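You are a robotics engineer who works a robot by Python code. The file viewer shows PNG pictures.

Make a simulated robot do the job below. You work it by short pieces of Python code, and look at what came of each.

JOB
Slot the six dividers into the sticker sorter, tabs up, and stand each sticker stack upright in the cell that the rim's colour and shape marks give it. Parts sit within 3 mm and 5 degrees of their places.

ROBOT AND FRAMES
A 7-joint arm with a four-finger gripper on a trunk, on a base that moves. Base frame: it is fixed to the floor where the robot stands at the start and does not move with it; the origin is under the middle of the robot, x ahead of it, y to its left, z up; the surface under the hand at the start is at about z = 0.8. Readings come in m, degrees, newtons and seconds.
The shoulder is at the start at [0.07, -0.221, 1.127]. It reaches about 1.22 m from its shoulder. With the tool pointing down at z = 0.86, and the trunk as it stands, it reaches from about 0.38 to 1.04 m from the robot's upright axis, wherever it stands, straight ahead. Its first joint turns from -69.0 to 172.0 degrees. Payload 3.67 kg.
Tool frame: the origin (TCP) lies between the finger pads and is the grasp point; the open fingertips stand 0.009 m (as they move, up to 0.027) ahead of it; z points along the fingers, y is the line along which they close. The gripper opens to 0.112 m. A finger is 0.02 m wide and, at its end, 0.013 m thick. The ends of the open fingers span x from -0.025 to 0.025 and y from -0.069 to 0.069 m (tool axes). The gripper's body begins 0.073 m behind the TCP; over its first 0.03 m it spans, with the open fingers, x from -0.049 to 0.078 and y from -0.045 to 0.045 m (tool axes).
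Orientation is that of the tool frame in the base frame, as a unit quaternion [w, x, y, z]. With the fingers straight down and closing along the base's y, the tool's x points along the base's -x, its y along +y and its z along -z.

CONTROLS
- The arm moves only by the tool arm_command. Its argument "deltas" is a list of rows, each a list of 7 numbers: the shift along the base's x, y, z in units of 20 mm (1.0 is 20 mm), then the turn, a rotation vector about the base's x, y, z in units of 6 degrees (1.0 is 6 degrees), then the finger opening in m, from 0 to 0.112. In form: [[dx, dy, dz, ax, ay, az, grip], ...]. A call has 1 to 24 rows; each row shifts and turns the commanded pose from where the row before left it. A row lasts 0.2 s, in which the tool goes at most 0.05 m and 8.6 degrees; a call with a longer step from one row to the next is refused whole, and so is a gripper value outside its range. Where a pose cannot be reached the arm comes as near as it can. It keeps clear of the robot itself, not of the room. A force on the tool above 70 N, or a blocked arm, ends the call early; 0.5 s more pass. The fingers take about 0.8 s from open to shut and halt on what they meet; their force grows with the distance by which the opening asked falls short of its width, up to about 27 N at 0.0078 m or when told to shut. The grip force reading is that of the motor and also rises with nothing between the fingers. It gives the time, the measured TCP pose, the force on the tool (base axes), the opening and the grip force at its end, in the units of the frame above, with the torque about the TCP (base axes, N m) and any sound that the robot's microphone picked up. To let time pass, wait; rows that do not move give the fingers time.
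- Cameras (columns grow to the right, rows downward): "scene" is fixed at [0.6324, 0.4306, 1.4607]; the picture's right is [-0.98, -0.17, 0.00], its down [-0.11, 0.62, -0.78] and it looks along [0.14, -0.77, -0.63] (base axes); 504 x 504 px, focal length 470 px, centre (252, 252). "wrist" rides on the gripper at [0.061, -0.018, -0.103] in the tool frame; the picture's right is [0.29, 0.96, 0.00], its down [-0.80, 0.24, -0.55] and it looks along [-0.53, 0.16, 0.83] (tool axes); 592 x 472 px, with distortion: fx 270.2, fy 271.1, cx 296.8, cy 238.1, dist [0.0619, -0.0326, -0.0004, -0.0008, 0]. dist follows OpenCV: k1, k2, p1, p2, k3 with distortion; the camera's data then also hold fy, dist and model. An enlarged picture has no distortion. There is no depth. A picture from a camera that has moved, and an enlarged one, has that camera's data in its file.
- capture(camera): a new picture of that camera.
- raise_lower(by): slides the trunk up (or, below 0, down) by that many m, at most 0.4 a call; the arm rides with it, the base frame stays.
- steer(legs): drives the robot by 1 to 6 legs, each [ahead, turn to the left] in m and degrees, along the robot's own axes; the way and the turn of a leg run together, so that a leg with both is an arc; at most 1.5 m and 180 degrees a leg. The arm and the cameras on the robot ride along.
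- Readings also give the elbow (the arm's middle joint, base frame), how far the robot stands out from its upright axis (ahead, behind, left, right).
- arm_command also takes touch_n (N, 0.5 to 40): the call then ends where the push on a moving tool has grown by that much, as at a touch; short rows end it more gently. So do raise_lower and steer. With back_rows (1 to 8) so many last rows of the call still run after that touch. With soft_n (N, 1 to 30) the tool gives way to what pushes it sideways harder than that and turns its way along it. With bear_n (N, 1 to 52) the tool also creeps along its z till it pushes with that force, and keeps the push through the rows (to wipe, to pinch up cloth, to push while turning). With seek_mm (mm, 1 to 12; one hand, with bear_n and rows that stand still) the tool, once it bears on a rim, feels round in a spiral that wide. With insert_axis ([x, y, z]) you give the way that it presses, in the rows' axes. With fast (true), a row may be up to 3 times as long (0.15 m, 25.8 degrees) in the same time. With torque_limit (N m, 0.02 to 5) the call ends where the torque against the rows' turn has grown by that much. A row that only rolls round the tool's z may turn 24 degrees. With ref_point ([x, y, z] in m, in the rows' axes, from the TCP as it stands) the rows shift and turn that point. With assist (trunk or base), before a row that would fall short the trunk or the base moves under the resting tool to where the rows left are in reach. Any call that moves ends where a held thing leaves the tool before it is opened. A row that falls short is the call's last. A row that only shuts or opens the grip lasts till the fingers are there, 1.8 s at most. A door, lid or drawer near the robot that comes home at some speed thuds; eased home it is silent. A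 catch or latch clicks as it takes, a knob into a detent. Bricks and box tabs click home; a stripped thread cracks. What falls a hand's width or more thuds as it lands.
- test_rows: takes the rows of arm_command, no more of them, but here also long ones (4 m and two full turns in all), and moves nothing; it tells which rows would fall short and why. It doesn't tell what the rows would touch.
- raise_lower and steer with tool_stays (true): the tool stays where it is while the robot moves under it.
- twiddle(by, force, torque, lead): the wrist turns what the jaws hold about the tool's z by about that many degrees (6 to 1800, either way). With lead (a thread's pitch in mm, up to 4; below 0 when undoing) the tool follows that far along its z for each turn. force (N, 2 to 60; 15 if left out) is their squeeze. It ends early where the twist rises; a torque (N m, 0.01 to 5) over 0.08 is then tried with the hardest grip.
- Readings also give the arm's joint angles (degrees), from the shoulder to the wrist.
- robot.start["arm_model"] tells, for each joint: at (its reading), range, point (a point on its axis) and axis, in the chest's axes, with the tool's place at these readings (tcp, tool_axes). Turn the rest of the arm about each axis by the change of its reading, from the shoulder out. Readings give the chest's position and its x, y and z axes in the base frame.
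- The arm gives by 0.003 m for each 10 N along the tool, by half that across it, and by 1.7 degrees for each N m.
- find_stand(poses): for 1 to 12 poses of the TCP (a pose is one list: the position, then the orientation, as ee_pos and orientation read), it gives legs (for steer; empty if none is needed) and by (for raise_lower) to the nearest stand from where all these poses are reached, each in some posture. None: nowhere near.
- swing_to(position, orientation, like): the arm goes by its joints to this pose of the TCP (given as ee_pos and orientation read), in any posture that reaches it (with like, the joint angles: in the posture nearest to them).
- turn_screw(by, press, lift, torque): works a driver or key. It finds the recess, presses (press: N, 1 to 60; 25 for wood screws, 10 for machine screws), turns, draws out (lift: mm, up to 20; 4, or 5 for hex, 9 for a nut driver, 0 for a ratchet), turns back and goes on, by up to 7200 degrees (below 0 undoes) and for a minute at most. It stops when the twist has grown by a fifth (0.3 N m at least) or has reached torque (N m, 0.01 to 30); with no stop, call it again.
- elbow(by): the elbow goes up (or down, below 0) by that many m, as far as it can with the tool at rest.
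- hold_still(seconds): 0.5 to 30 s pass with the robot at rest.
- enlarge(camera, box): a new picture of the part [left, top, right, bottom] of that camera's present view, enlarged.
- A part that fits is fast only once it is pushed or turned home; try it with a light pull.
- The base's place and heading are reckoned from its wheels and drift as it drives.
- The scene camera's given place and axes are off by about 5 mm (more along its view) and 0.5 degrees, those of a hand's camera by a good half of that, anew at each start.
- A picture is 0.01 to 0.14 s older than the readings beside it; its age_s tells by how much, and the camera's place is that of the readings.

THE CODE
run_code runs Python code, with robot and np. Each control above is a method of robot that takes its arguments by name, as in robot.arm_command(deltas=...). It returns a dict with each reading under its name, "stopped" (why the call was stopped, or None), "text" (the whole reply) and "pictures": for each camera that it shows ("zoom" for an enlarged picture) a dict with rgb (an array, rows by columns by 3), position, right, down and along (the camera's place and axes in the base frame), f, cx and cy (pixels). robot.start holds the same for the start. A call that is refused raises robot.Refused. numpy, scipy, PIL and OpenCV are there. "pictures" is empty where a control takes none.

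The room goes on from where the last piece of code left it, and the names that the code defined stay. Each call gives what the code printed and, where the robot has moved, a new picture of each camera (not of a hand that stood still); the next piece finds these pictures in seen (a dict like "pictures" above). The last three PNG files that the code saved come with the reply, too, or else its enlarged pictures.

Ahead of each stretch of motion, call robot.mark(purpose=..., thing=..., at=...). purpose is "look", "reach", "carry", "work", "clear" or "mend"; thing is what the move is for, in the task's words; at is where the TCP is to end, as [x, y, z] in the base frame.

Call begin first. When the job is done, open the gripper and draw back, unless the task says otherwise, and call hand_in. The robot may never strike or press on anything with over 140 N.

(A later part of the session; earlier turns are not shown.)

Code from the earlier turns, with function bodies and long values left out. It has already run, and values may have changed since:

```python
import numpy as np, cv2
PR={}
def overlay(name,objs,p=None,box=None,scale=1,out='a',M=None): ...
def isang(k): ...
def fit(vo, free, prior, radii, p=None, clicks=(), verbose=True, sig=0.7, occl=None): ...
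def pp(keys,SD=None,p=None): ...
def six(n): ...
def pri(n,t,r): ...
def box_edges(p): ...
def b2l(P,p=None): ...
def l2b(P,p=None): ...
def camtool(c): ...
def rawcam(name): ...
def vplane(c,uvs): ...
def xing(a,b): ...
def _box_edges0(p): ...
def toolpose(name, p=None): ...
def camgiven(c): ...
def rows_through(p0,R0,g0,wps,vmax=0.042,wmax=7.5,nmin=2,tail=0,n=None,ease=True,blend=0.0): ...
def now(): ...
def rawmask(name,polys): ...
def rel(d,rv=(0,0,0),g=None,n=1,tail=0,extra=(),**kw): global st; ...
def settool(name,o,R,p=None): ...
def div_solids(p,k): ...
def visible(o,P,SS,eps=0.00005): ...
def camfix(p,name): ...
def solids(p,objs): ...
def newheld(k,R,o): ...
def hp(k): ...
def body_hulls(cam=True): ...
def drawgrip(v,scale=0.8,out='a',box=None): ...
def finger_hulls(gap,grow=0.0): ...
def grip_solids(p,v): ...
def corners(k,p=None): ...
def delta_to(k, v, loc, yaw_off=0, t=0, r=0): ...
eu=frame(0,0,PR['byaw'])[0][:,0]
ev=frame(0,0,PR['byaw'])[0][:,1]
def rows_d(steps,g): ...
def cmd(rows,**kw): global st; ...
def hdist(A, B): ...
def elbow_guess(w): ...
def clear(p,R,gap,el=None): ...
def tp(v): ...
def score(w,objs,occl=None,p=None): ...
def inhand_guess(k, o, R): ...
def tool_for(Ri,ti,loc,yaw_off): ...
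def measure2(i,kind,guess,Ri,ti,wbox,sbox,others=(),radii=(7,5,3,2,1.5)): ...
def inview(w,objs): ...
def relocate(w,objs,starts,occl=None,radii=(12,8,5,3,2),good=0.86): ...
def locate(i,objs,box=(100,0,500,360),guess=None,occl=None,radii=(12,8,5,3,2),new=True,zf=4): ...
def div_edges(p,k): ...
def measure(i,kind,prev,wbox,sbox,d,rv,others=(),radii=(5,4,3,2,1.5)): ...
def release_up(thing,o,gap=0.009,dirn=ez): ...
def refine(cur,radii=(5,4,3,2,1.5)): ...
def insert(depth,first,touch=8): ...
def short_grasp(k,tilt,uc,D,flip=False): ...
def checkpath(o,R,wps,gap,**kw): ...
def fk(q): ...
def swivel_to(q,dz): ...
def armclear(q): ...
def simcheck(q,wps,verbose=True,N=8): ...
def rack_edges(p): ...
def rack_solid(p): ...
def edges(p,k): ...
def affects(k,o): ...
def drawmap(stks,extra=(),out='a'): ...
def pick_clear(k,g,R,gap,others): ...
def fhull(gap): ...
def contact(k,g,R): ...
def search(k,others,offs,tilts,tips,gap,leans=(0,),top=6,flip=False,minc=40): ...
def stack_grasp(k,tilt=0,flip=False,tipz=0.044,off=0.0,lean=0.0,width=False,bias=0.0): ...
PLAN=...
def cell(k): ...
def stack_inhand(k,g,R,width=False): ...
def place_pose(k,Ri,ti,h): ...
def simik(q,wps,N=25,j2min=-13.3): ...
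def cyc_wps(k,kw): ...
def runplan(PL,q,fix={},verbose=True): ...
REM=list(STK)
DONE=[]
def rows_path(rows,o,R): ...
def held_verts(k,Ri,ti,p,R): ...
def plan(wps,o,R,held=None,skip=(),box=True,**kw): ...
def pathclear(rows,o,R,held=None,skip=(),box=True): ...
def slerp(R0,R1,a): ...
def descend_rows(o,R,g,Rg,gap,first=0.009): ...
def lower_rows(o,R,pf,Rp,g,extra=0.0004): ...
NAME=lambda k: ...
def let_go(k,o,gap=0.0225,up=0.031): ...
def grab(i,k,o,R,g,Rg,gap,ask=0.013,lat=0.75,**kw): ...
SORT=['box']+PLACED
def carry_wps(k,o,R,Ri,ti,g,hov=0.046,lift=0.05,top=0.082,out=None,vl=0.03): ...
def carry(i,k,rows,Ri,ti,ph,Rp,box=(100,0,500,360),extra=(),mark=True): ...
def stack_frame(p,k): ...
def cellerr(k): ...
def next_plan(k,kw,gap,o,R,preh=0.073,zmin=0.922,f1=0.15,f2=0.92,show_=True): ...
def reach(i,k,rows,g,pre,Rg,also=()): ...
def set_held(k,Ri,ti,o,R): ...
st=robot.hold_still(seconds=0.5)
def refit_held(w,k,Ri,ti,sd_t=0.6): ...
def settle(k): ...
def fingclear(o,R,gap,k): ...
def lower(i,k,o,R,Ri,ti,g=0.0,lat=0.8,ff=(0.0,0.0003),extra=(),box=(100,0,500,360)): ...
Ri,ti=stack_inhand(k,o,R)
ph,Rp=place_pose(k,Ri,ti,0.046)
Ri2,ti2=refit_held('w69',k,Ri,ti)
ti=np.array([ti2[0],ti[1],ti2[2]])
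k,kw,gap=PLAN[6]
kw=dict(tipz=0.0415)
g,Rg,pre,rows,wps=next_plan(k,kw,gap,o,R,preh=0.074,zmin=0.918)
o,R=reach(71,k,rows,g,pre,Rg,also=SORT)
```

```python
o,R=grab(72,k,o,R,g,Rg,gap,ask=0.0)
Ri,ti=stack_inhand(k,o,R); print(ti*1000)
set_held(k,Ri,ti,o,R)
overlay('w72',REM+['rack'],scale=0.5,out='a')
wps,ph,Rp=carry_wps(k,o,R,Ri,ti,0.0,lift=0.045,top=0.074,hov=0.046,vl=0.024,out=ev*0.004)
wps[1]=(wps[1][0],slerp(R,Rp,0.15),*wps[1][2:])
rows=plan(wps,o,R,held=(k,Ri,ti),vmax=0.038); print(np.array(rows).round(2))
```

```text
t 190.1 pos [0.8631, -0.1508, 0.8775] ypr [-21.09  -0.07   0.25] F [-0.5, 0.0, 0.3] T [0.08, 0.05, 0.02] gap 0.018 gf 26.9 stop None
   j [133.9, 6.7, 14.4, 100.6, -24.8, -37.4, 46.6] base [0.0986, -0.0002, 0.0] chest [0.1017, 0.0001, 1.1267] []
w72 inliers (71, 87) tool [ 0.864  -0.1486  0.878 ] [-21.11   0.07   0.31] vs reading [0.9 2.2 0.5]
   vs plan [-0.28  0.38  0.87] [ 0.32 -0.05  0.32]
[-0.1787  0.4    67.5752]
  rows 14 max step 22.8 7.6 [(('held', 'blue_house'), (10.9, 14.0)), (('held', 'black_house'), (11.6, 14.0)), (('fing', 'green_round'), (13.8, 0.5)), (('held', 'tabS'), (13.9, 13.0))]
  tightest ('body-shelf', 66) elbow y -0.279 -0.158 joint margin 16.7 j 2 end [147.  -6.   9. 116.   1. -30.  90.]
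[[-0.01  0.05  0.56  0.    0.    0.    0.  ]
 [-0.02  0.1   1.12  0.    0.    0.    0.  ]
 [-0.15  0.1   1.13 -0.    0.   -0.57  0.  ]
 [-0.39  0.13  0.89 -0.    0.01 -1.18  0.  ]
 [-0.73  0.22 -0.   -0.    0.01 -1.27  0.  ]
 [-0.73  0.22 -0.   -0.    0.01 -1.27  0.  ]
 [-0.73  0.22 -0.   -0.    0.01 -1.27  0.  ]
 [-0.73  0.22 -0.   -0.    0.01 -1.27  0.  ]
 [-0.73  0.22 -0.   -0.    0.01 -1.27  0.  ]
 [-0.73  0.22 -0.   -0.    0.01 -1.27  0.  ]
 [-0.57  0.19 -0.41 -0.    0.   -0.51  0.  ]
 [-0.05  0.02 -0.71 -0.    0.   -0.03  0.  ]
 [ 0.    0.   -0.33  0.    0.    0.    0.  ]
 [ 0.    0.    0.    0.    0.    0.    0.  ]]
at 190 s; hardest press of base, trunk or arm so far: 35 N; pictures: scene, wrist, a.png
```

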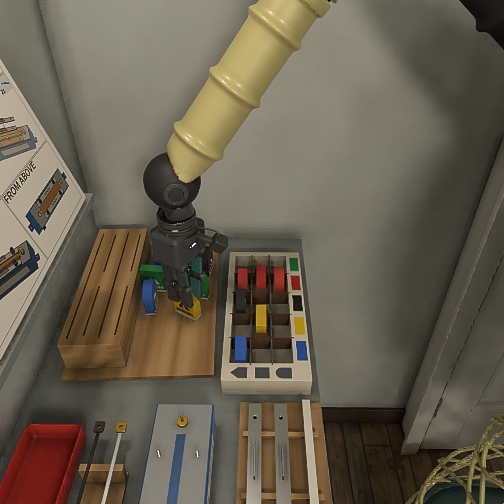

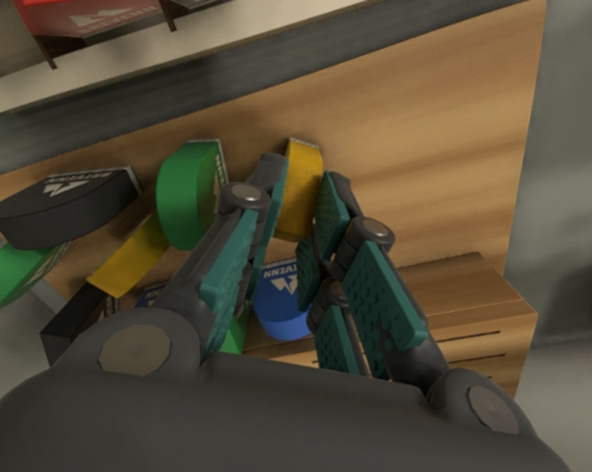

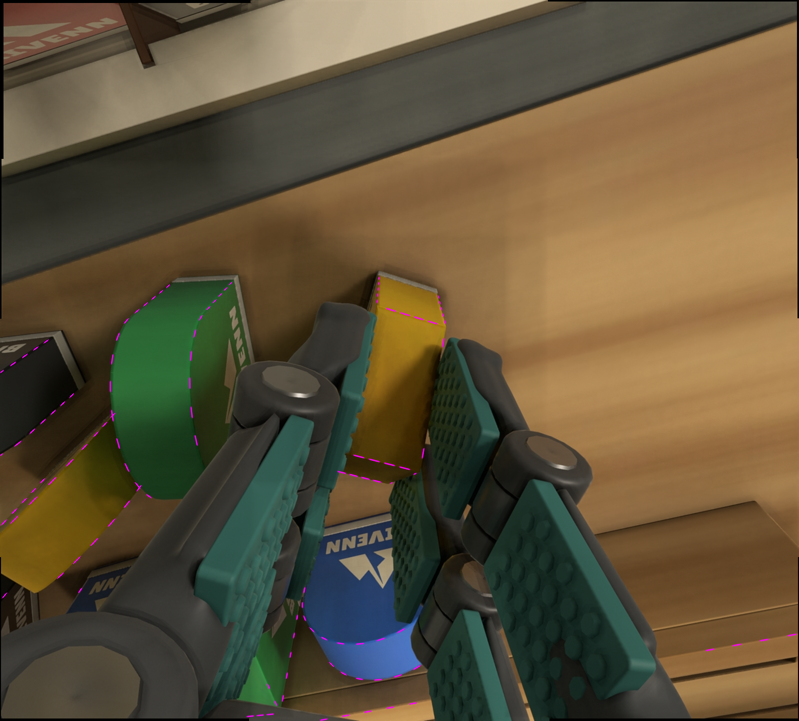

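```python
o,R=carry(73,k,rows,Ri,ti,ph,Rp)
Ri2,ti2=refit_held('w73',k,Ri,ti)
overlay('w73',SORT+DONE+[k],scale=0.6,out='a')
```

```text
t 193.1 pos [0.7527, -0.1119, 0.9221] ypr [-80.51  -0.21  -0.42] F [0.7, -0.8, -0.7] T [0.0, 0.03, 0.02] gap 0.018 gf 26.2 stop None
   j [146.9, -6.5, 8.7, 116.0, 1.0, -30.7, 90.3] base [0.0986, -0.0002, 0.0] chest [0.1017, 0.0003, 1.127] []
[0.4843, -0.1581, 1.5395]
w73 inliers (378, 452) tool [ 0.7524 -0.1109  0.9223] [-80.49  -0.09  -0.5 ] vs reading [-0.3  1.   0.2]
   vs plan [-0.21 -0.18 -0.35] [-0.24  0.47  0.03]
   stack vs cell [-0.83 -0.33 45.65]
   in-hand change mm [ 0.31 -0.51 -0.79] deg [0.4  0.01 0.16] (26, 26)
at 193 s; hardest press of base, trunk or arm so far: 35 N; pictures: scene, wrist, a.png
```

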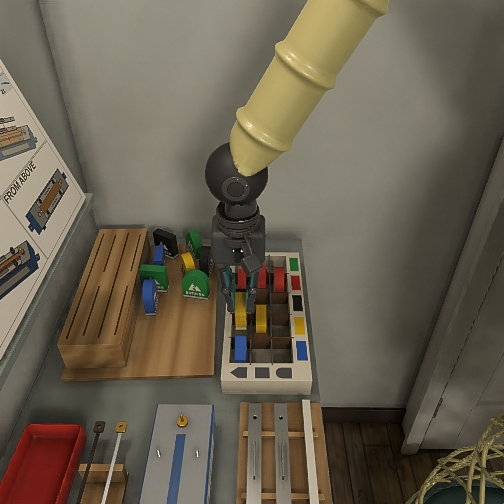

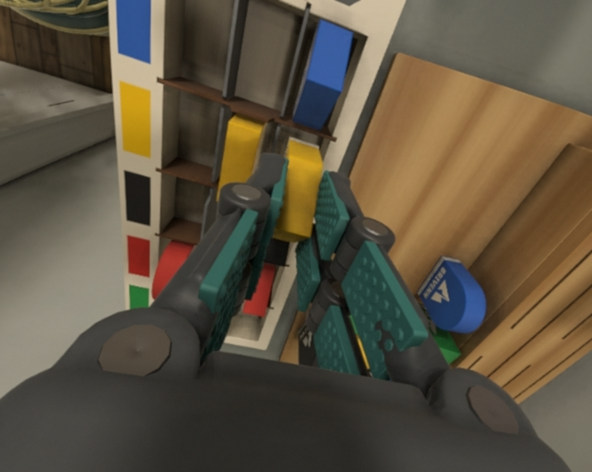

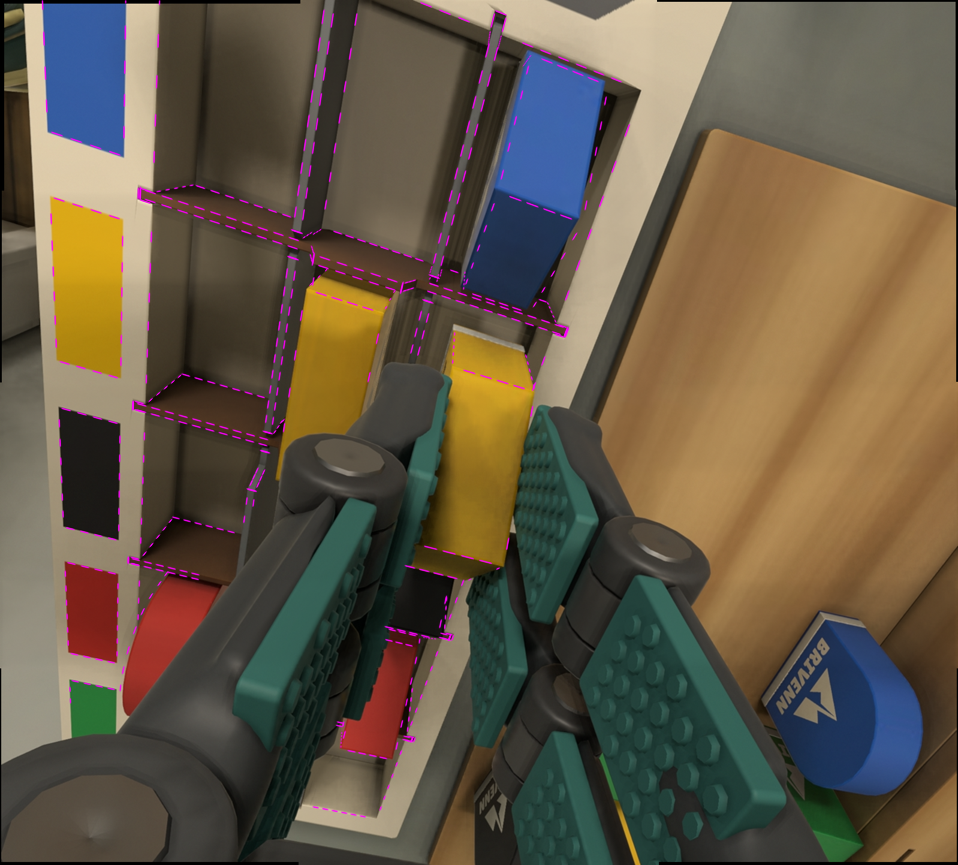

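```python
ti=ti+(ti2-ti)*[0.7,0.7,0.7]
o,R=lower(74,k,o,R,Ri,ti)
overlay('w74',SORT+DONE+[k],scale=0.5,out='a')
```

```text
t 195.8 pos [0.7527, -0.113, 0.8778] ypr [-80.92   0.15   0.17] F [-0.3, -0.6, 0.1] T [0.02, 0.02, 0.04] gap 0.018 gf 27.0 stop stopped in row 6: the force on the tool changed by as much as was asked; the commanded pose now lies on the row's line, as far along as the tool got
   j [142.7, -7.2, 8.1, 116.1, 1.7, -25.8, 90.1] base [0.0986, -0.0002, 0.0] chest [0.1016, 0.0002, 1.127] []
w74 inliers (289, 361) tool [ 0.7532 -0.1115  0.8777] [-80.91  -0.02   0.07] vs reading [ 0.5  1.5 -0.1]
   vs plan [ 0.16 -0.56  0.26] [-0.08 -0.08 -0.39]
   stack vs cell (array([ 0.14, -0.69,  0.26]), np.float64(-0.39)) [(2.7, 'yellow_square'), (11.0, 'blue_house'), (11.3, 'black_house')]
at 196 s; hardest press of base, trunk or arm so far: 35 N; pictures: scene, wrist, a.png
```

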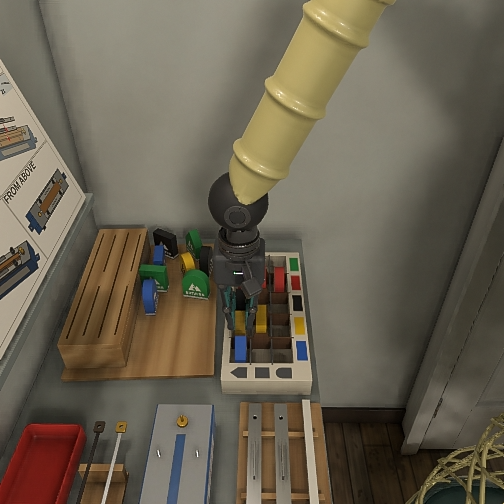

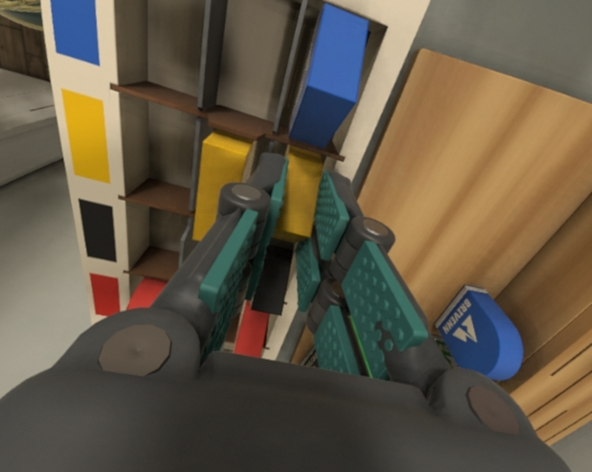

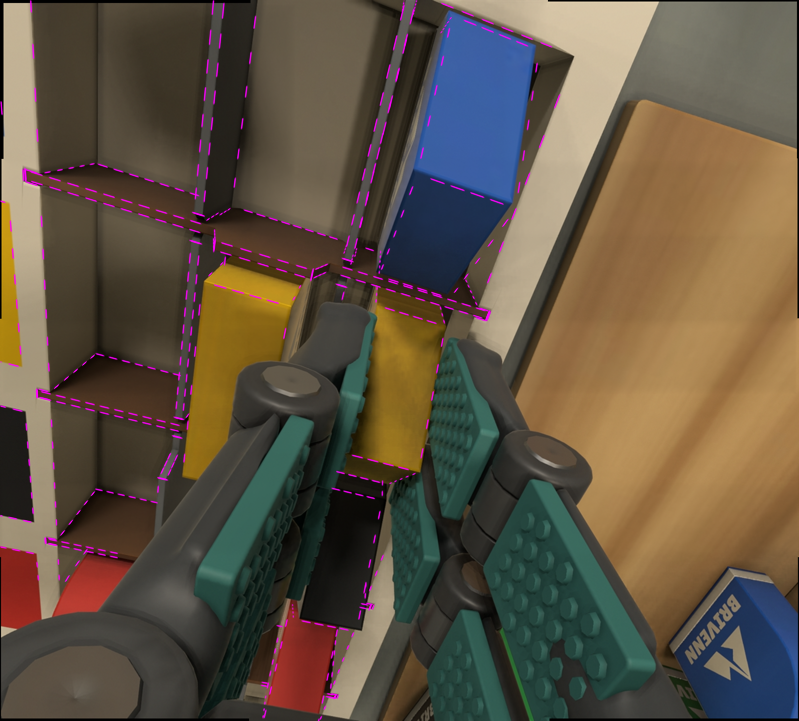

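```python
settle(k); o=let_go(k,o,gap=0.0222,up=0.036)
k,kw,gap=PLAN[7]; kw=dict(off=-0.002,tipz=0.042,bias=-0.0005)
g,Rg,pre,rows,wps=next_plan(k,kw,gap,o,R,preh=0.071,zmin=0.920)
o,R=reach(75,k,rows,g,pre,Rg)
overlay('w75',REM+['rack'],scale=0.6,out='a')
```

```text
t 197.1 pos [0.7552, -0.1133, 0.9135] ypr [-80.92   0.15   0.17] F [0.8, -0.3, 0.9] T [-0.01, 0.0, -0.01] gap 0.0222 gf 0.0 stop None
   j [146.2, -6.9, 8.3, 116.1, 2.0, -29.3, 89.7] base [0.0986, -0.0002, 0.0] chest [0.102, 0.0, 1.127] []
  rows 9 max step 40.9 1.1 [(('fing', 'rack'), (14.9, 9.0)), (('fing', 'yellow_house'), (15.3, 0.5)), (('fing', 'blue_square'), (17.2, 8.0)), (('fing', 'black_house'), (18.3, 1.5))]
  tightest ('body-shelf', 99) elbow y -0.26 -0.155 joint margin 16.3 j 2 end [131.   4.   1.  86.  -5. -45.  76.]
  pick [('rack', 5.6), ('green_square', 10.0), ('yellow_round', 14.3)] [219, 202]
t 199.1 pos [0.951, -0.2551, 0.9054] ypr [-74.89   0.09  -0.07] F [-0.5, -0.1, 0.7] T [-0.01, 0.02, -0.01] gap 0.0265 gf 0.0 stop None
   j [131.2, 4.2, 1.4, 86.2, -5.3, -45.2, 76.2] base [0.0986, -0.0002, 0.0] chest [0.1017, 0.0, 1.1271] []
[0.5844, -0.2582, 1.4439]
w75 inliers (193, 224) tool [ 0.951  -0.2534  0.9058] [-74.89   0.16  -0.21] vs reading [-0.   1.7  0.4]
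   vs plan [-0.23 -0.42 -0.83] [ 0.1   0.25 -0.03]
at 199 s; hardest press of base, trunk or arm so far: 35 N; pictures: scene, wrist, a.png
```

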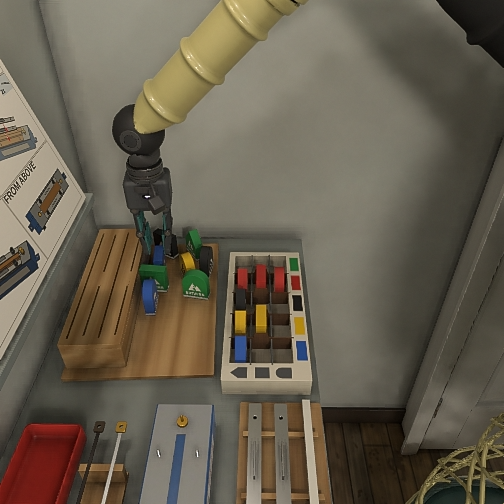

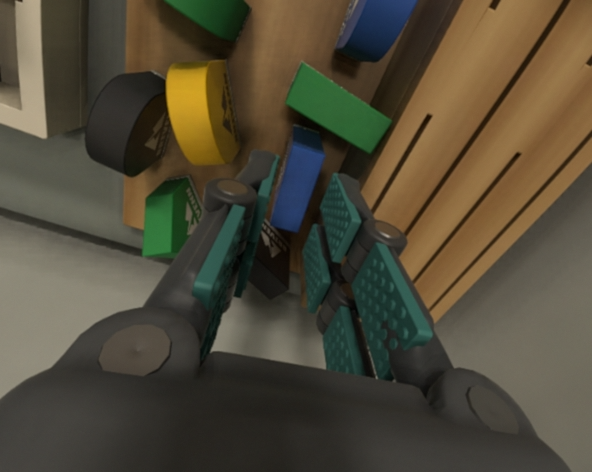

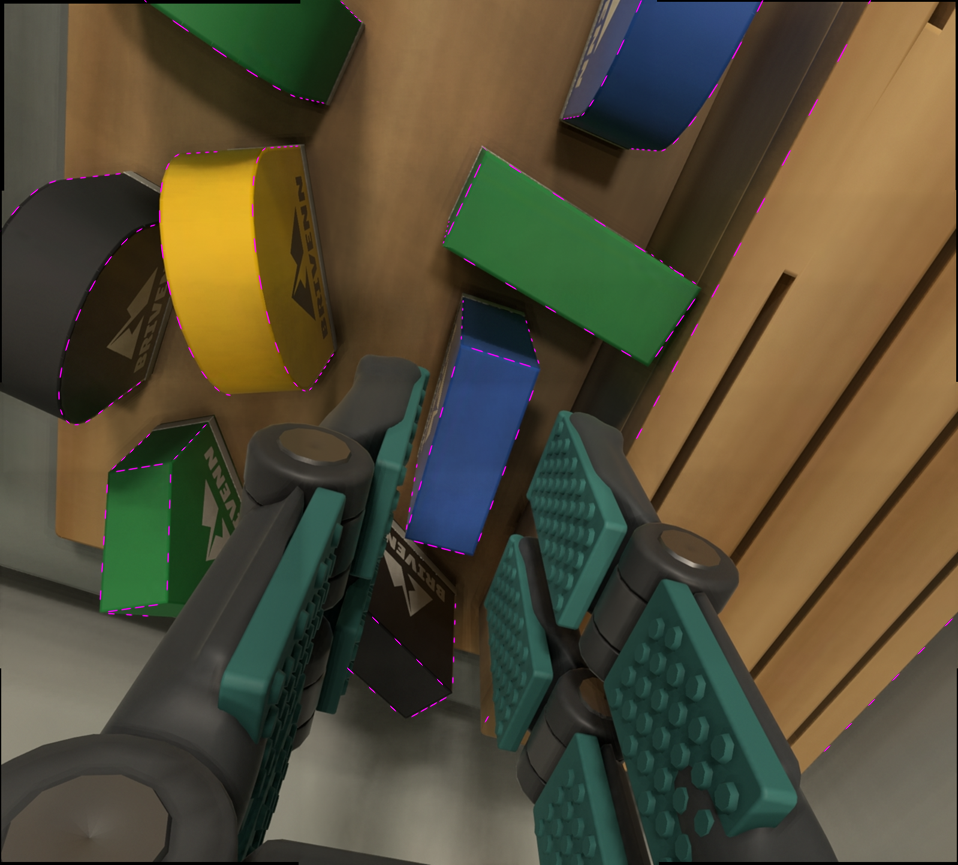

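```python
kw=dict(off=-0.001,tipz=0.0425,bias=-0.0005); g,Rg=stack_grasp(k,**kw)
o,R=grab(76,k,o,R,g,Rg,gap,ask=0.0)
Ri,ti=stack_inhand(k,o,R); print(ti*1000)
set_held(k,Ri,ti,o,R)
overlay('w76',REM+['rack'],scale=0.5,out='a')
wps,ph,Rp=carry_wps(k,o,R,Ri,ti,0.0,lift=0.066,top=0.080,hov=0.050,vl=0.024,out=-eu*0.002-ev*0.002)
rows=plan(wps,o,R,held=(k,Ri,ti),vmax=0.04); print(np.array(rows).round(2))
```

```text
t 201.2 pos [0.951, -0.2525, 0.8796] ypr [-74.89  -0.2    0.3 ] F [-1.0, -0.5, 0.5] T [-0.01, 0.0, 0.02] gap 0.018 gf 26.6 stop None
   j [129.2, 3.8, 1.2, 86.3, -5.1, -42.7, 76.3] base [0.0986, -0.0002, 0.0] chest [0.1017, 0.0, 1.1271] []
w76 inliers (131, 177) tool [ 0.9514 -0.2516  0.8786] [-74.9   -0.23   0.16] vs reading [ 0.4  0.9 -1. ]
   vs plan [0.46 0.43 0.55] [-0.18 -0.21 -0.04]
[ 1.2729  0.4    68.2461]
  rows 15 max step 39.8 0.7 [(('held', 'yellow_square'), (6.3, 13.5)), (('held', 'tabS'), (9.2, 14.0)), (('fing', 'rack'), (9.3, 0.5)), (('fing', 'green_square'), (9.7, 0.5))]
  tightest ('body-shelf', 93) elbow y -0.257 -0.117 joint margin 12.4 j 2 end [151. -11.  13. 121.   5. -28.  92.]
[[-0.01 -0.02  0.6   0.   -0.    0.    0.  ]
 [-0.03 -0.04  1.19  0.    0.    0.    0.  ]
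 [-0.03 -0.04  1.19  0.    0.    0.    0.  ]
 [-0.46  0.34  1.02 -0.    0.   -0.04  0.  ]
 [-1.56  1.24 -0.   -0.    0.   -0.12  0.  ]
 [-1.56  1.24 -0.   -0.    0.   -0.12  0.  ]
 [-1.56  1.24 -0.   -0.    0.   -0.12  0.  ]
 [-1.56  1.24 -0.   -0.    0.   -0.12  0.  ]
 [-1.56  1.24 -0.   -0.    0.   -0.12  0.  ]
 [-1.56  1.24 -0.   -0.    0.   -0.12  0.  ]
 [-1.56  1.24 -0.   -0.    0.   -0.12  0.  ]
 [-0.69  0.54 -0.43 -0.    0.   -0.05  0.  ]
 [-0.02  0.02 -0.78 -0.    0.   -0.    0.  ]
 [ 0.    0.   -0.35  0.    0.    0.    0.  ]
 [ 0.    0.    0.    0.    0.    0.    0.  ]]
at 201 s; hardest press of base, trunk or arm so far: 35 N; pictures: scene, wrist, a.png
```

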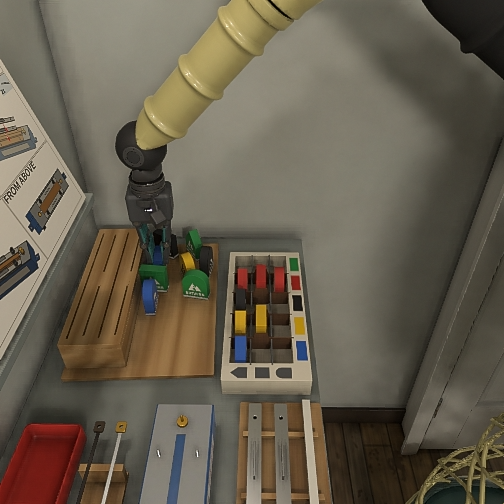

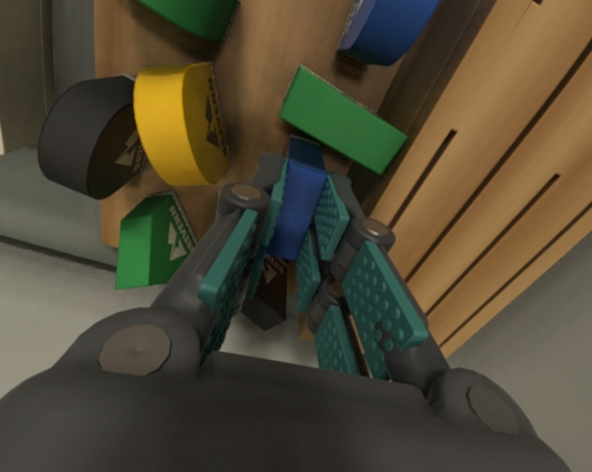

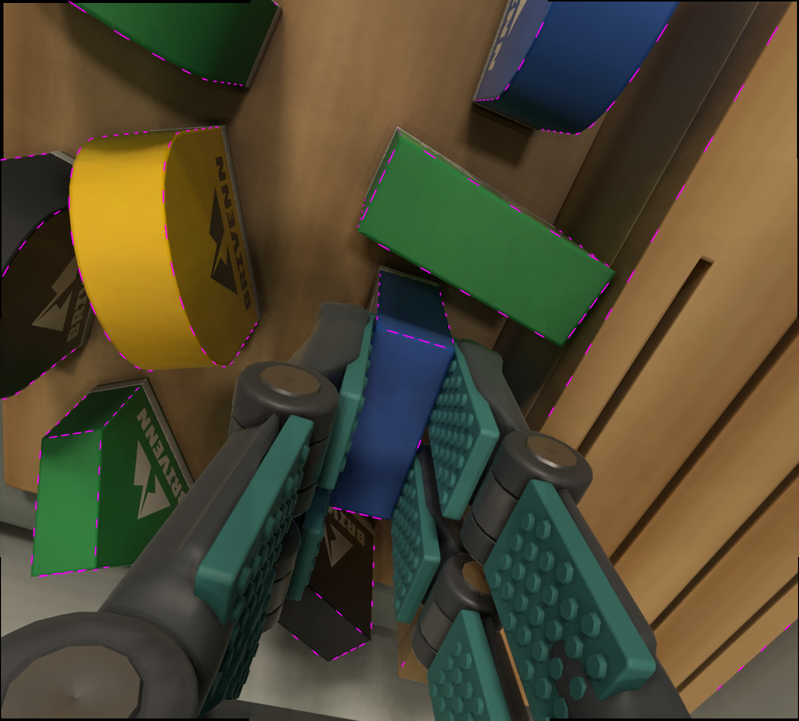

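```python
o,R=carry(77,k,rows,Ri,ti,ph,Rp)
Ri2,ti2=refit_held('w77',k,Ri,ti)
overlay('w77',SORT+DONE+[k],scale=0.6,out='a')
```

```text
t 204.4 pos [0.7079, -0.0644, 0.9289] ypr [-80.51  -0.41   0.05] F [0.0, -0.1, -0.3] T [-0.02, -0.03, 0.03] gap 0.018 gf 26.8 stop None
   j [150.6, -10.6, 13.0, 120.5, 4.8, -28.6, 92.6] base [0.0986, -0.0002, 0.0] chest [0.1012, -0.0001, 1.1271] []
[0.4476, -0.1162, 1.5537]
w77 inliers (225, 258) tool [ 0.7084 -0.0627  0.9277] [-80.37  -0.32  -0.09] vs reading [ 0.5  1.7 -1.2]
   vs plan [ 0.31 -0.13  0.31] [-0.1   0.07  0.15]
   stack vs cell [ 0.18 -0.29 50.31]
   in-hand change mm [ 0.32 -0.34 -0.16] deg [ 0.31  0.15 -0.01] (18, 19)
at 204 s; hardest press of base, trunk or arm so far: 35 N; pictures: scene, wrist, a.png
```

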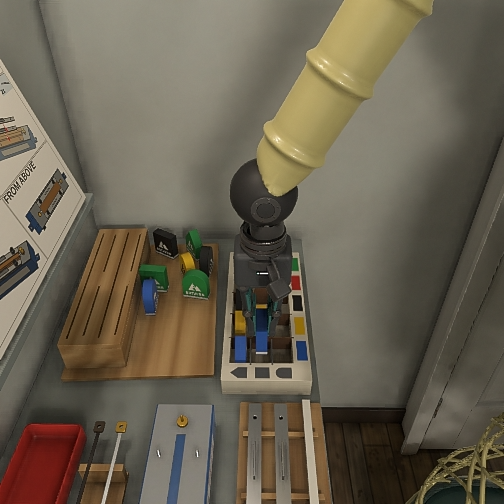

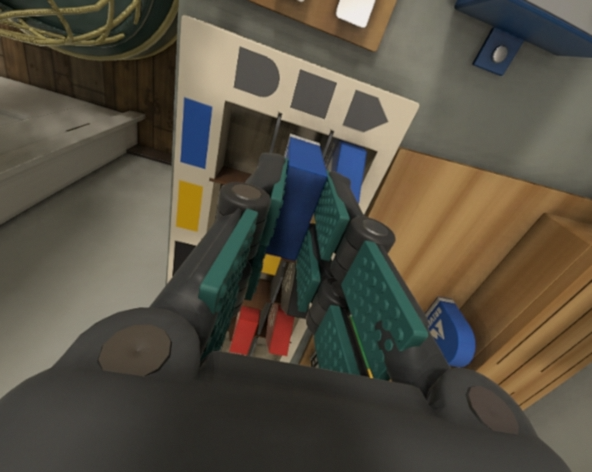

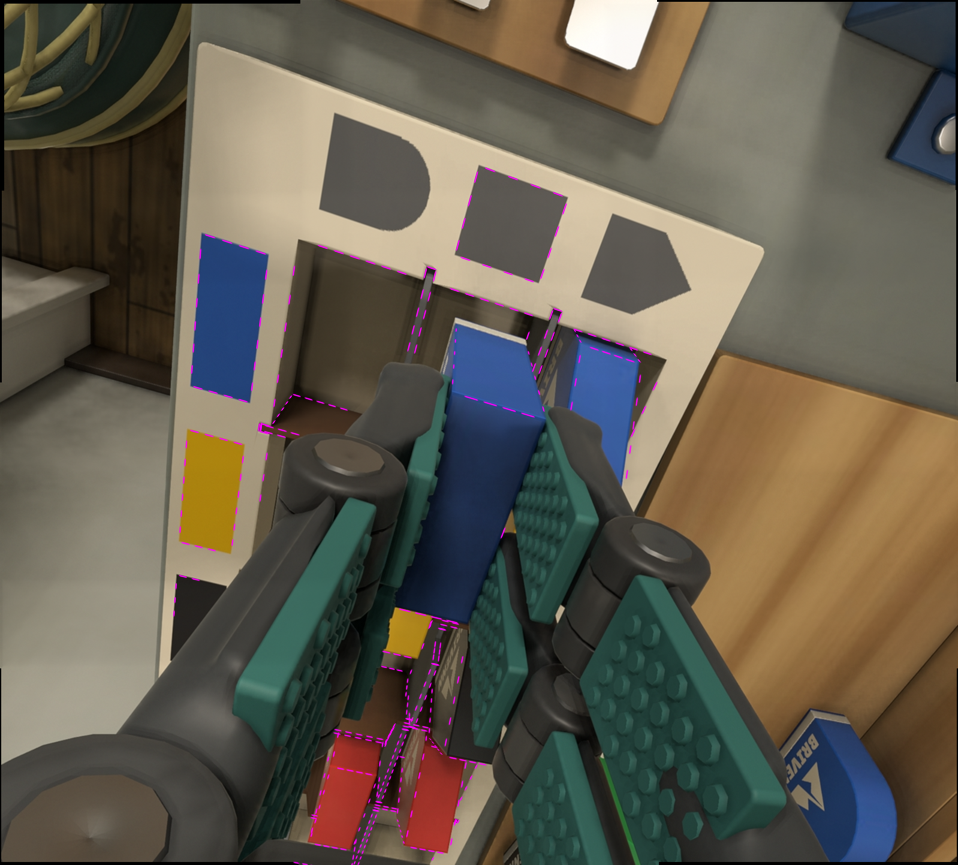

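```python
ti=ti+(ti2-ti)*[0.7,0.0,0.7]
PR['blue_house_x']-=0.0006
o,R=lower(78,k,o,R,Ri,ti,ff=(-0.0002,0.0004))
overlay('w78',SORT+DONE+[k],scale=0.5,out='a')
```

```text
t 207.2 pos [0.7061, -0.0646, 0.8794] ypr [-80.92  -0.29   0.55] F [0.0, 0.4, 1.0] T [0.02, 0.03, -0.02] gap 0.018 gf 27.0 stop stopped in row 6: the force on the tool changed by as much as was asked; the commanded pose now lies on the row's line, as far along as the tool got
   j [145.8, -11.8, 12.4, 121.0, 5.7, -22.8, 92.4] base [0.0986, -0.0002, 0.0] chest [0.1013, -0.0, 1.1271] []
w78 inliers (149, 193) tool [ 0.7062 -0.0625  0.8787] [-80.86  -0.3    0.4 ] vs reading [ 0.1  2.1 -0.7]
   vs plan [-1.86  0.23  0.16] [-0.   -0.41 -0.34]
   stack vs cell (array([-1.31,  0.44,  0.16]), np.float64(-0.34)) [(3.0, 'blue_house'), (5.4, 'yellow_square'), (13.4, 'yellow_house')]
at 207 s; hardest press of base, trunk or arm so far: 35 N; pictures: scene, wrist, a.png
```

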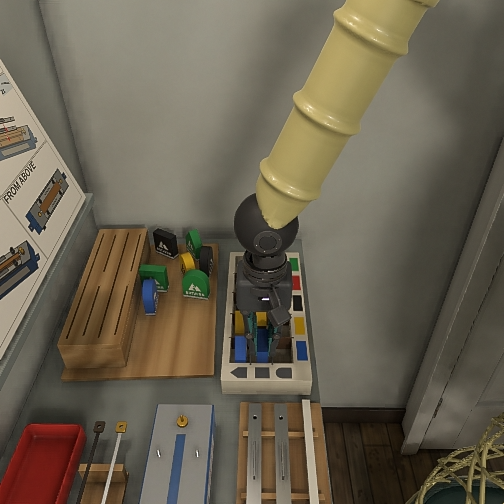

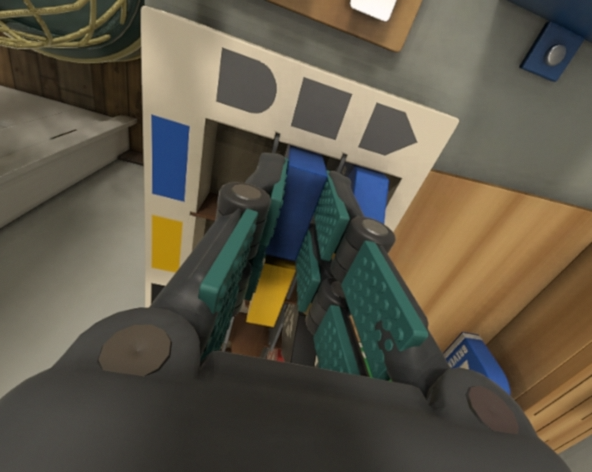

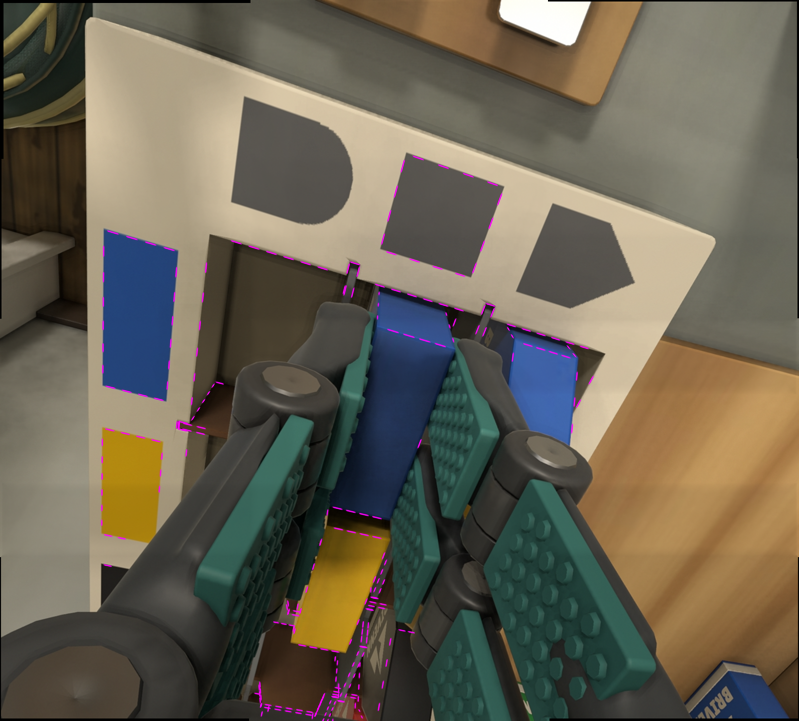

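```python
PR[k+'_x']-=0.0003
settle(k); o=let_go(k,o,gap=0.0235,up=0.035)
k,kw,gap=PLAN[8]; kw=dict(tipz=0.044,bias=-0.0012)
g,Rg,pre,rows,wps=next_plan(k,kw,gap,o,R,preh=0.0695,zmin=0.920)
print(pathclear(rows,o,R))
robot.mark(purpose='reach',thing=NAME(k),at=list(g))
cmd(rows); print(st['elbow'])
o,R=locate(79,REM+['rack'],guess=(pre,Rg))
overlay('w79',REM+['rack'],scale=0.7,out='a')
```

```text
t 208.9 pos [0.7066, -0.0649, 0.9141] ypr [-80.92  -0.2    0.47] F [-0.6, 0.7, -0.1] T [0.03, 0.03, 0.0] gap 0.0233 gf 0.1 stop None
   j [149.5, -11.2, 12.7, 121.1, 5.9, -26.4, 92.0] base [0.0986, -0.0002, 0.0] chest [0.1014, -0.0001, 1.1271] []
  rows 10 max step 36.5 0.6 [(('fing', 'blue_round'), (10.2, 10.0)), (('fing', 'rack'), (11.2, 9.0)), (('fing', 'blue_house'), (14.8, 0.5)), (('fing', 'yellow_house'), (19.1, 2.5))]
  tightest ('ball-shelf', 35) elbow y -0.189 -0.114 joint margin 12.0 j 2 end [132.  -3.   4.  88.  -1. -44.  83.]
  pick [('rack', 1.5), ('green_square', 11.4), ('green_round', 34.5)] [172, 172]
[(('fing', 'blue_round'), (10.2, 10.0)), (('fing', 'rack'), (11.2, 9.0)), (('fing', 'blue_house'), (14.8, 0.5)), (('fing', 'yellow_house'), (19.1, 2.5))]
t 211.3 pos [0.9365, -0.1578, 0.904] ypr [-77.34   0.     0.  ] F [0.4, 0.2, -0.6] T [0.0, -0.02, 0.02] gap 0.0236 gf 0.0 stop None
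   j [132.0, -3.1, 4.0, 88.2, -1.3, -43.8, 83.1] base [0.0986, -0.0002, 0.0] chest [0.1023, -0.001, 1.1263] []
[0.5818, -0.1932, 1.4484]
w79 inliers (131, 147) tool [ 0.9382 -0.1567  0.9037] [-77.26   0.06  -0.21] vs reading [ 1.7  1.1 -0.3]
   vs plan [ 1.01 -0.82 -1.41] [0.01 0.22 0.14]
at 211 s; hardest press of base, trunk or arm so far: 35 N; pictures: scene, wrist, a.png
```

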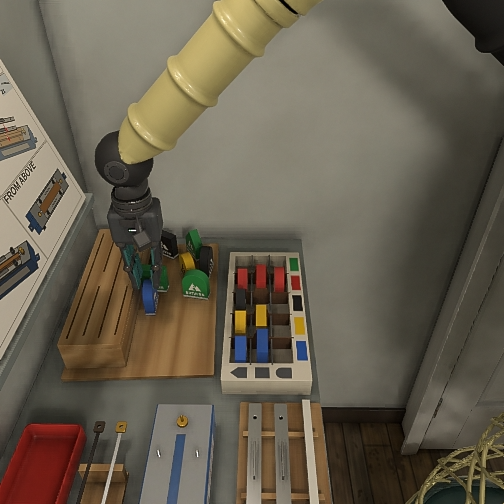

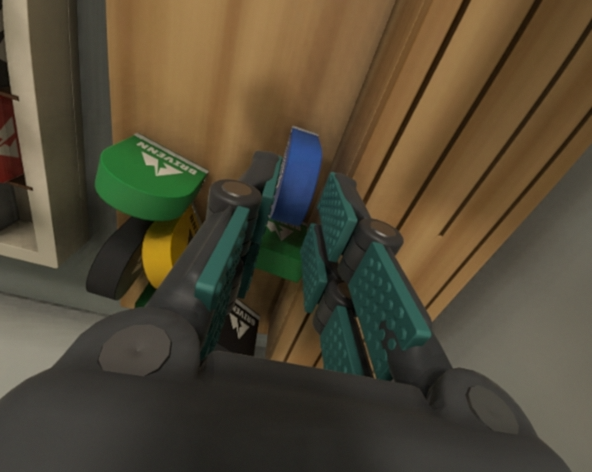

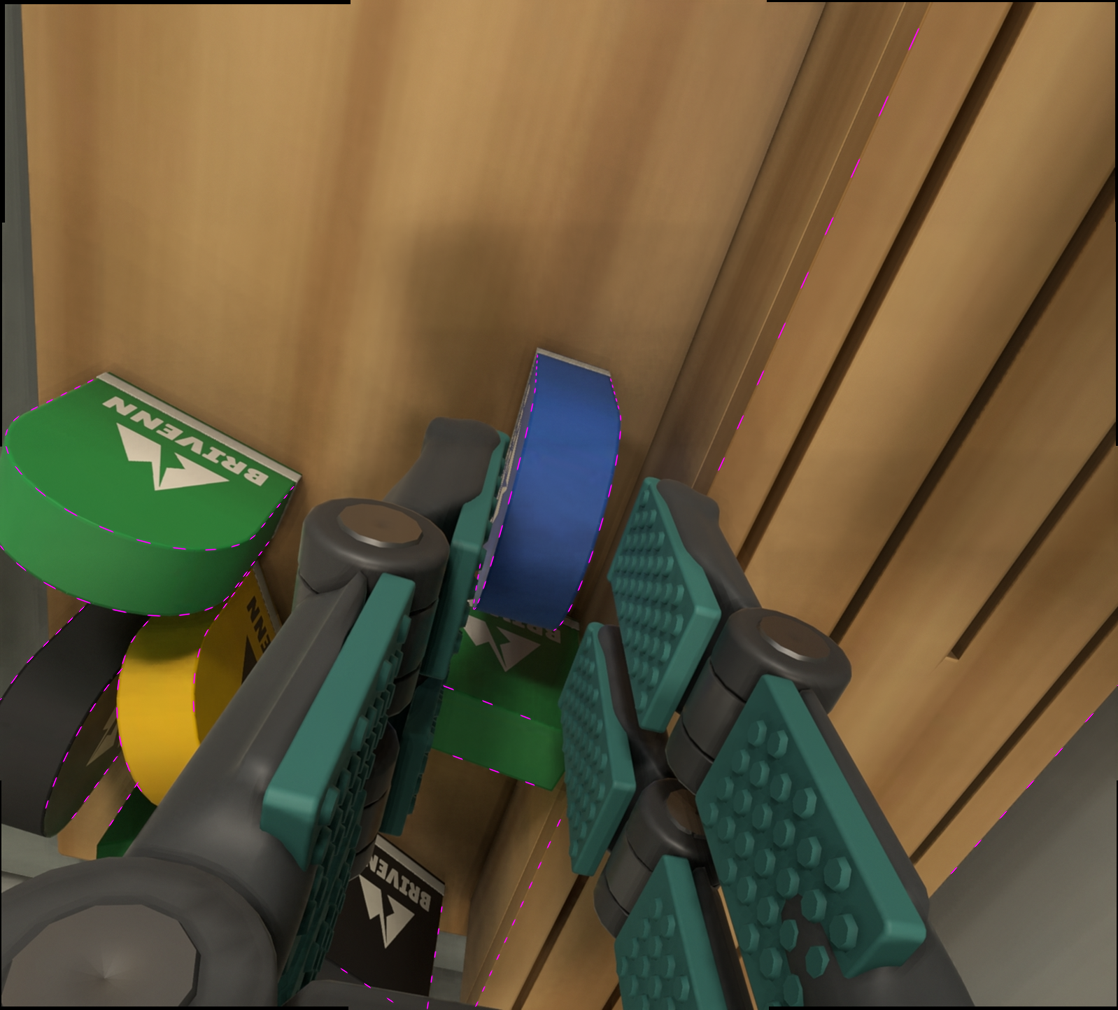

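```python
o,R=grab(80,k,o,R,g,Rg,gap,ask=0.0,lat=0.65)
Ri,ti=stack_inhand(k,o,R); print(ti*1000)
set_held(k,Ri,ti,o,R)
overlay('w80',REM+['rack'],scale=0.5,out='a')
wps,ph,Rp=carry_wps(k,o,R,Ri,ti,0.0,lift=0.050,top=0.080,hov=0.046,vl=0.024,out=-eu*0.010+ev*0.002)
rows=plan(wps,o,R,held=(k,Ri,ti),vmax=0.04); print(np.array(rows).round(2))
```

```text
t 213.1 pos [0.9369, -0.1567, 0.8814] ypr [-77.66   0.04   0.41] F [0.2, -0.8, 0.2] T [0.0, 0.03, -0.01] gap 0.0178 gf 26.6 stop None
   j [130.5, -3.4, 3.7, 88.6, -0.9, -41.4, 83.4] base [0.0986, -0.0002, 0.0] chest [0.1023, -0.0011, 1.1263] []
w80 inliers (63, 68) tool [ 0.9372 -0.1549  0.8807] [-77.79   0.04   0.29] vs reading [ 0.3  1.8 -0.7]
   vs plan [0.09 0.99 1.11] [ 0.1  -0.28 -0.38]
[-0.6871  0.4    70.3176]
  rows 15 max step 37.3 0.4 [(('fing', 'rack'), (5.1, 0.5)), (('fing', 'green_square'), (12.9, 0.5)), (('held', 'green_square'), (14.1, 0.5)), (('held', 'tabS'), (14.1, 15.0))]
  tightest ('ball-shelf', 33) elbow y -0.19 -0.119 joint margin 12.7 j 2 end [153. -10.  14. 125.   6. -26.  92.]
[[-0.11  0.    0.55  0.    0.    0.    0.  ]
 [-0.22  0.01  1.1   0.    0.    0.    0.  ]
 [-0.24  0.03  1.1  -0.    0.   -0.    0.  ]
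 [-0.28  0.09  1.13 -0.    0.   -0.01  0.  ]
 [-1.6   0.55  0.12 -0.    0.01 -0.06  0.  ]
 [-1.76  0.61 -0.   -0.    0.01 -0.06  0.  ]
 [-1.76  0.61 -0.   -0.    0.01 -0.06  0.  ]
 [-1.76  0.61 -0.   -0.    0.01 -0.06  0.  ]
 [-1.76  0.61 -0.   -0.    0.01 -0.06  0.  ]
 [-1.76  0.61 -0.   -0.    0.01 -0.06  0.  ]
 [-1.58  0.55 -0.07 -0.    0.01 -0.06  0.  ]
 [-0.4   0.13 -0.6  -0.    0.   -0.01  0.  ]
 [ 0.    0.   -0.75  0.    0.    0.    0.  ]
 [ 0.    0.   -0.33  0.    0.    0.    0.  ]
 [ 0.    0.    0.    0.    0.    0.    0.  ]]
at 213 s; hardest press of base, trunk or arm so far: 35 N; pictures: scene, wrist, a.png
```

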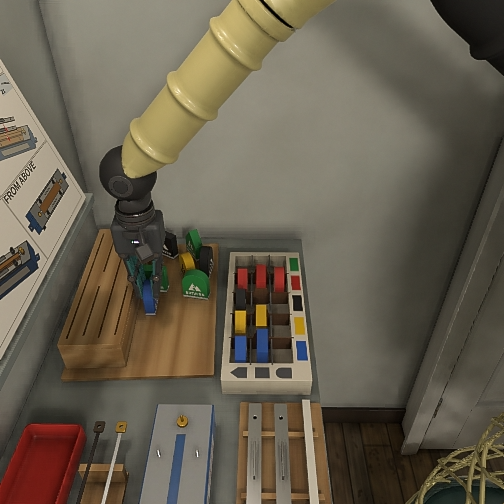

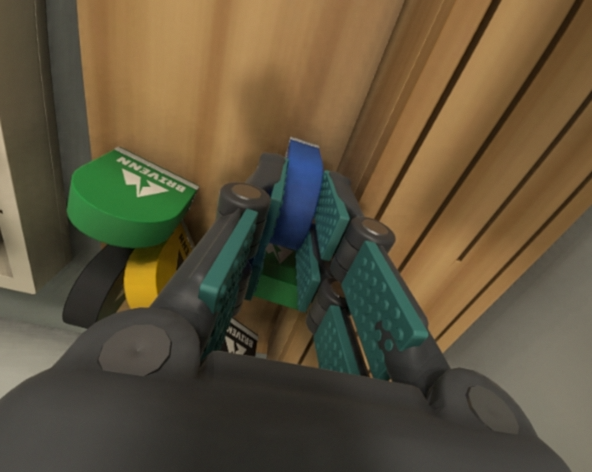

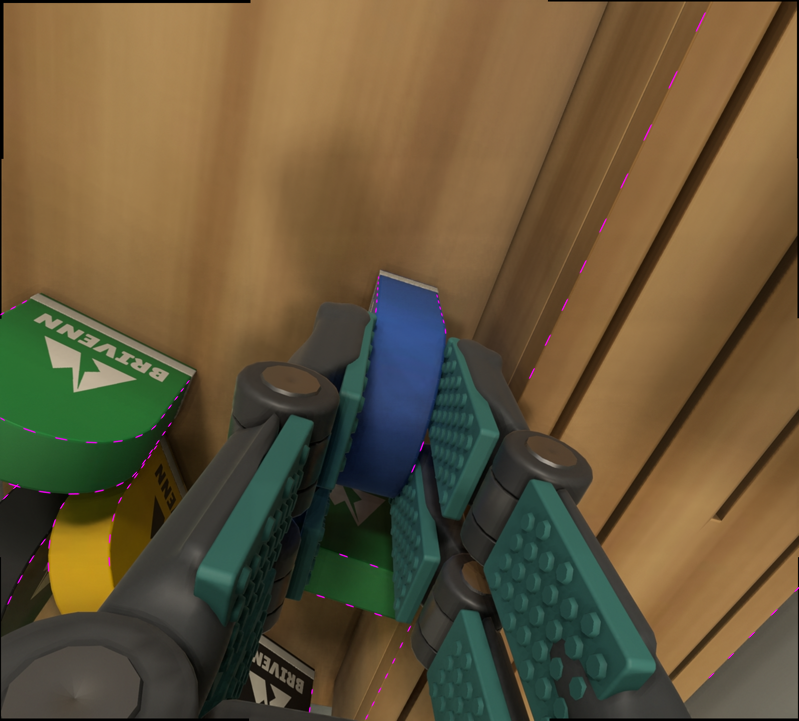

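```python
o,R=carry(81,k,rows,Ri,ti,ph,Rp)
Ri2,ti2=refit_held('w81',k,Ri,ti)
overlay('w81',SORT+DONE+[k],scale=0.6,out='a')
```

```text
t 216.3 pos [0.6716, -0.0685, 0.9273] ypr [-80.02  -0.31  -0.19] F [0.3, 0.3, -0.6] T [0.01, -0.03, -0.03] gap 0.0178 gf 26.9 stop None
   j [152.8, -10.9, 13.7, 125.5, 6.7, -25.8, 91.1] base [0.0986, -0.0002, 0.0] chest [0.1022, -0.0007, 1.1274] []
[0.434, -0.1164, 1.565]
w81 inliers (214, 251) tool [ 0.6713 -0.0674  0.9263] [-80.09  -0.18  -0.15] vs reading [-0.3  1.1 -1. ]
   vs plan [-0.99 -0.52  0.85] [-0.24  0.11  0.44]
   stack vs cell [-1.24 -0.61 46.85]
   in-hand change mm [ 0.44  0.31 -0.13] deg [-0.37  0.25 -0.11] (12, 14)
at 216 s; hardest press of base, trunk or arm so far: 35 N; pictures: scene, wrist, a.png
```

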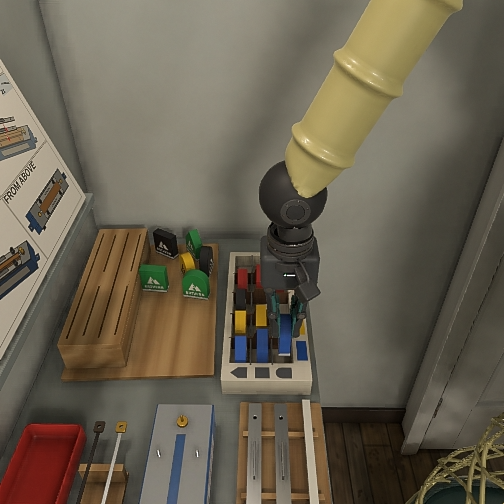

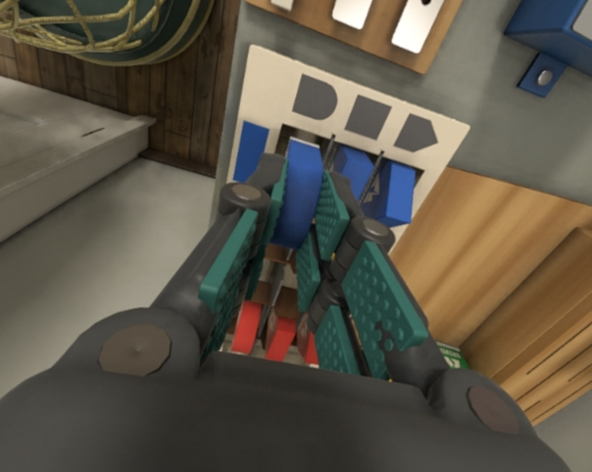

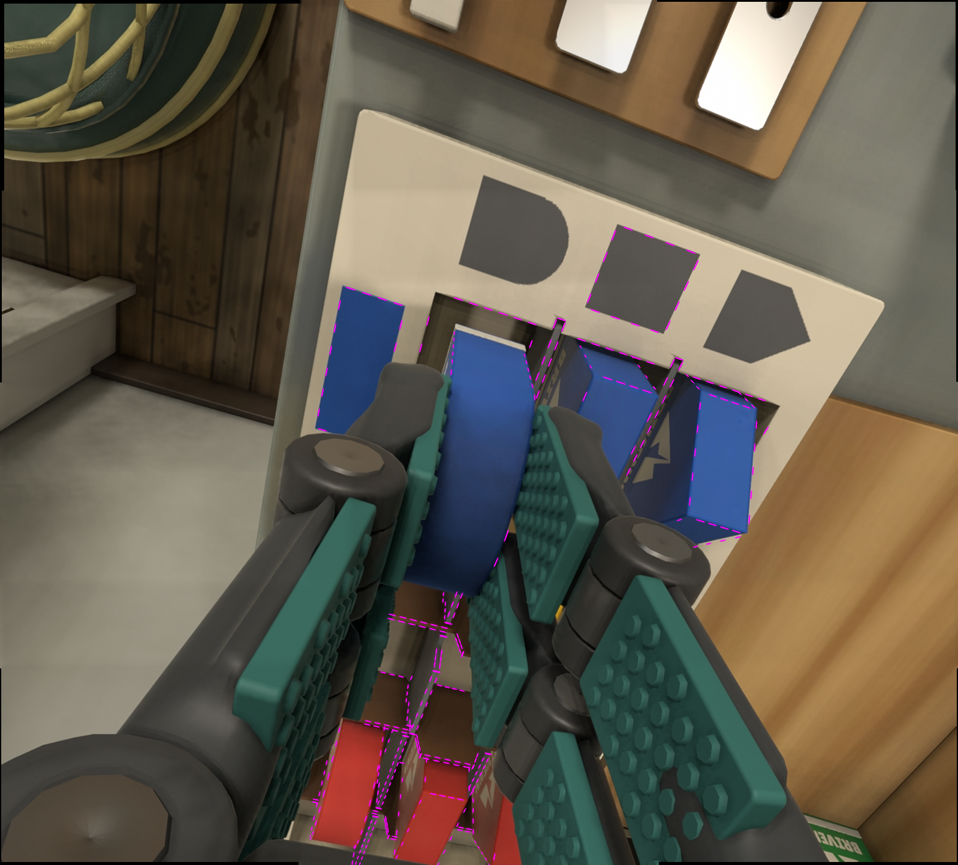

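```python
def fitdone(ws,ks):
    f=[a+b for a in ks for b in ('_x','_y','_a')]
    sd=fit({w:ks for w in ws},f,{a:(PR[a],1.0 if isang(a) else 0.0015) for a in f},(6,4,3,2),occl={w:SORT+DONE+([k] if k not in DONE else []) for w in ws})
    for a in ks: print(a,cellerr(a),round(sd[a+'_x']*1000,2),round(sd[a+'_y']*1000,2))
fitdone(['w81'],['blue_square','blue_house'])
overlay('w81',SORT+DONE+[k],box=(700,450,1350,1000),scale=1.3,out='a')
```

```text
w81 42 med 0.38 in1 0.79 | 
blue_square (array([-1.54,  0.32, -0.01]), np.float64(-0.5)) 0.13 0.05
blue_house (array([-1.63,  0.58, -0.01]), np.float64(-0.41)) 0.07 0.05
at 216 s; hardest press of base, trunk or arm so far: 35 N; pictures: a.png
```

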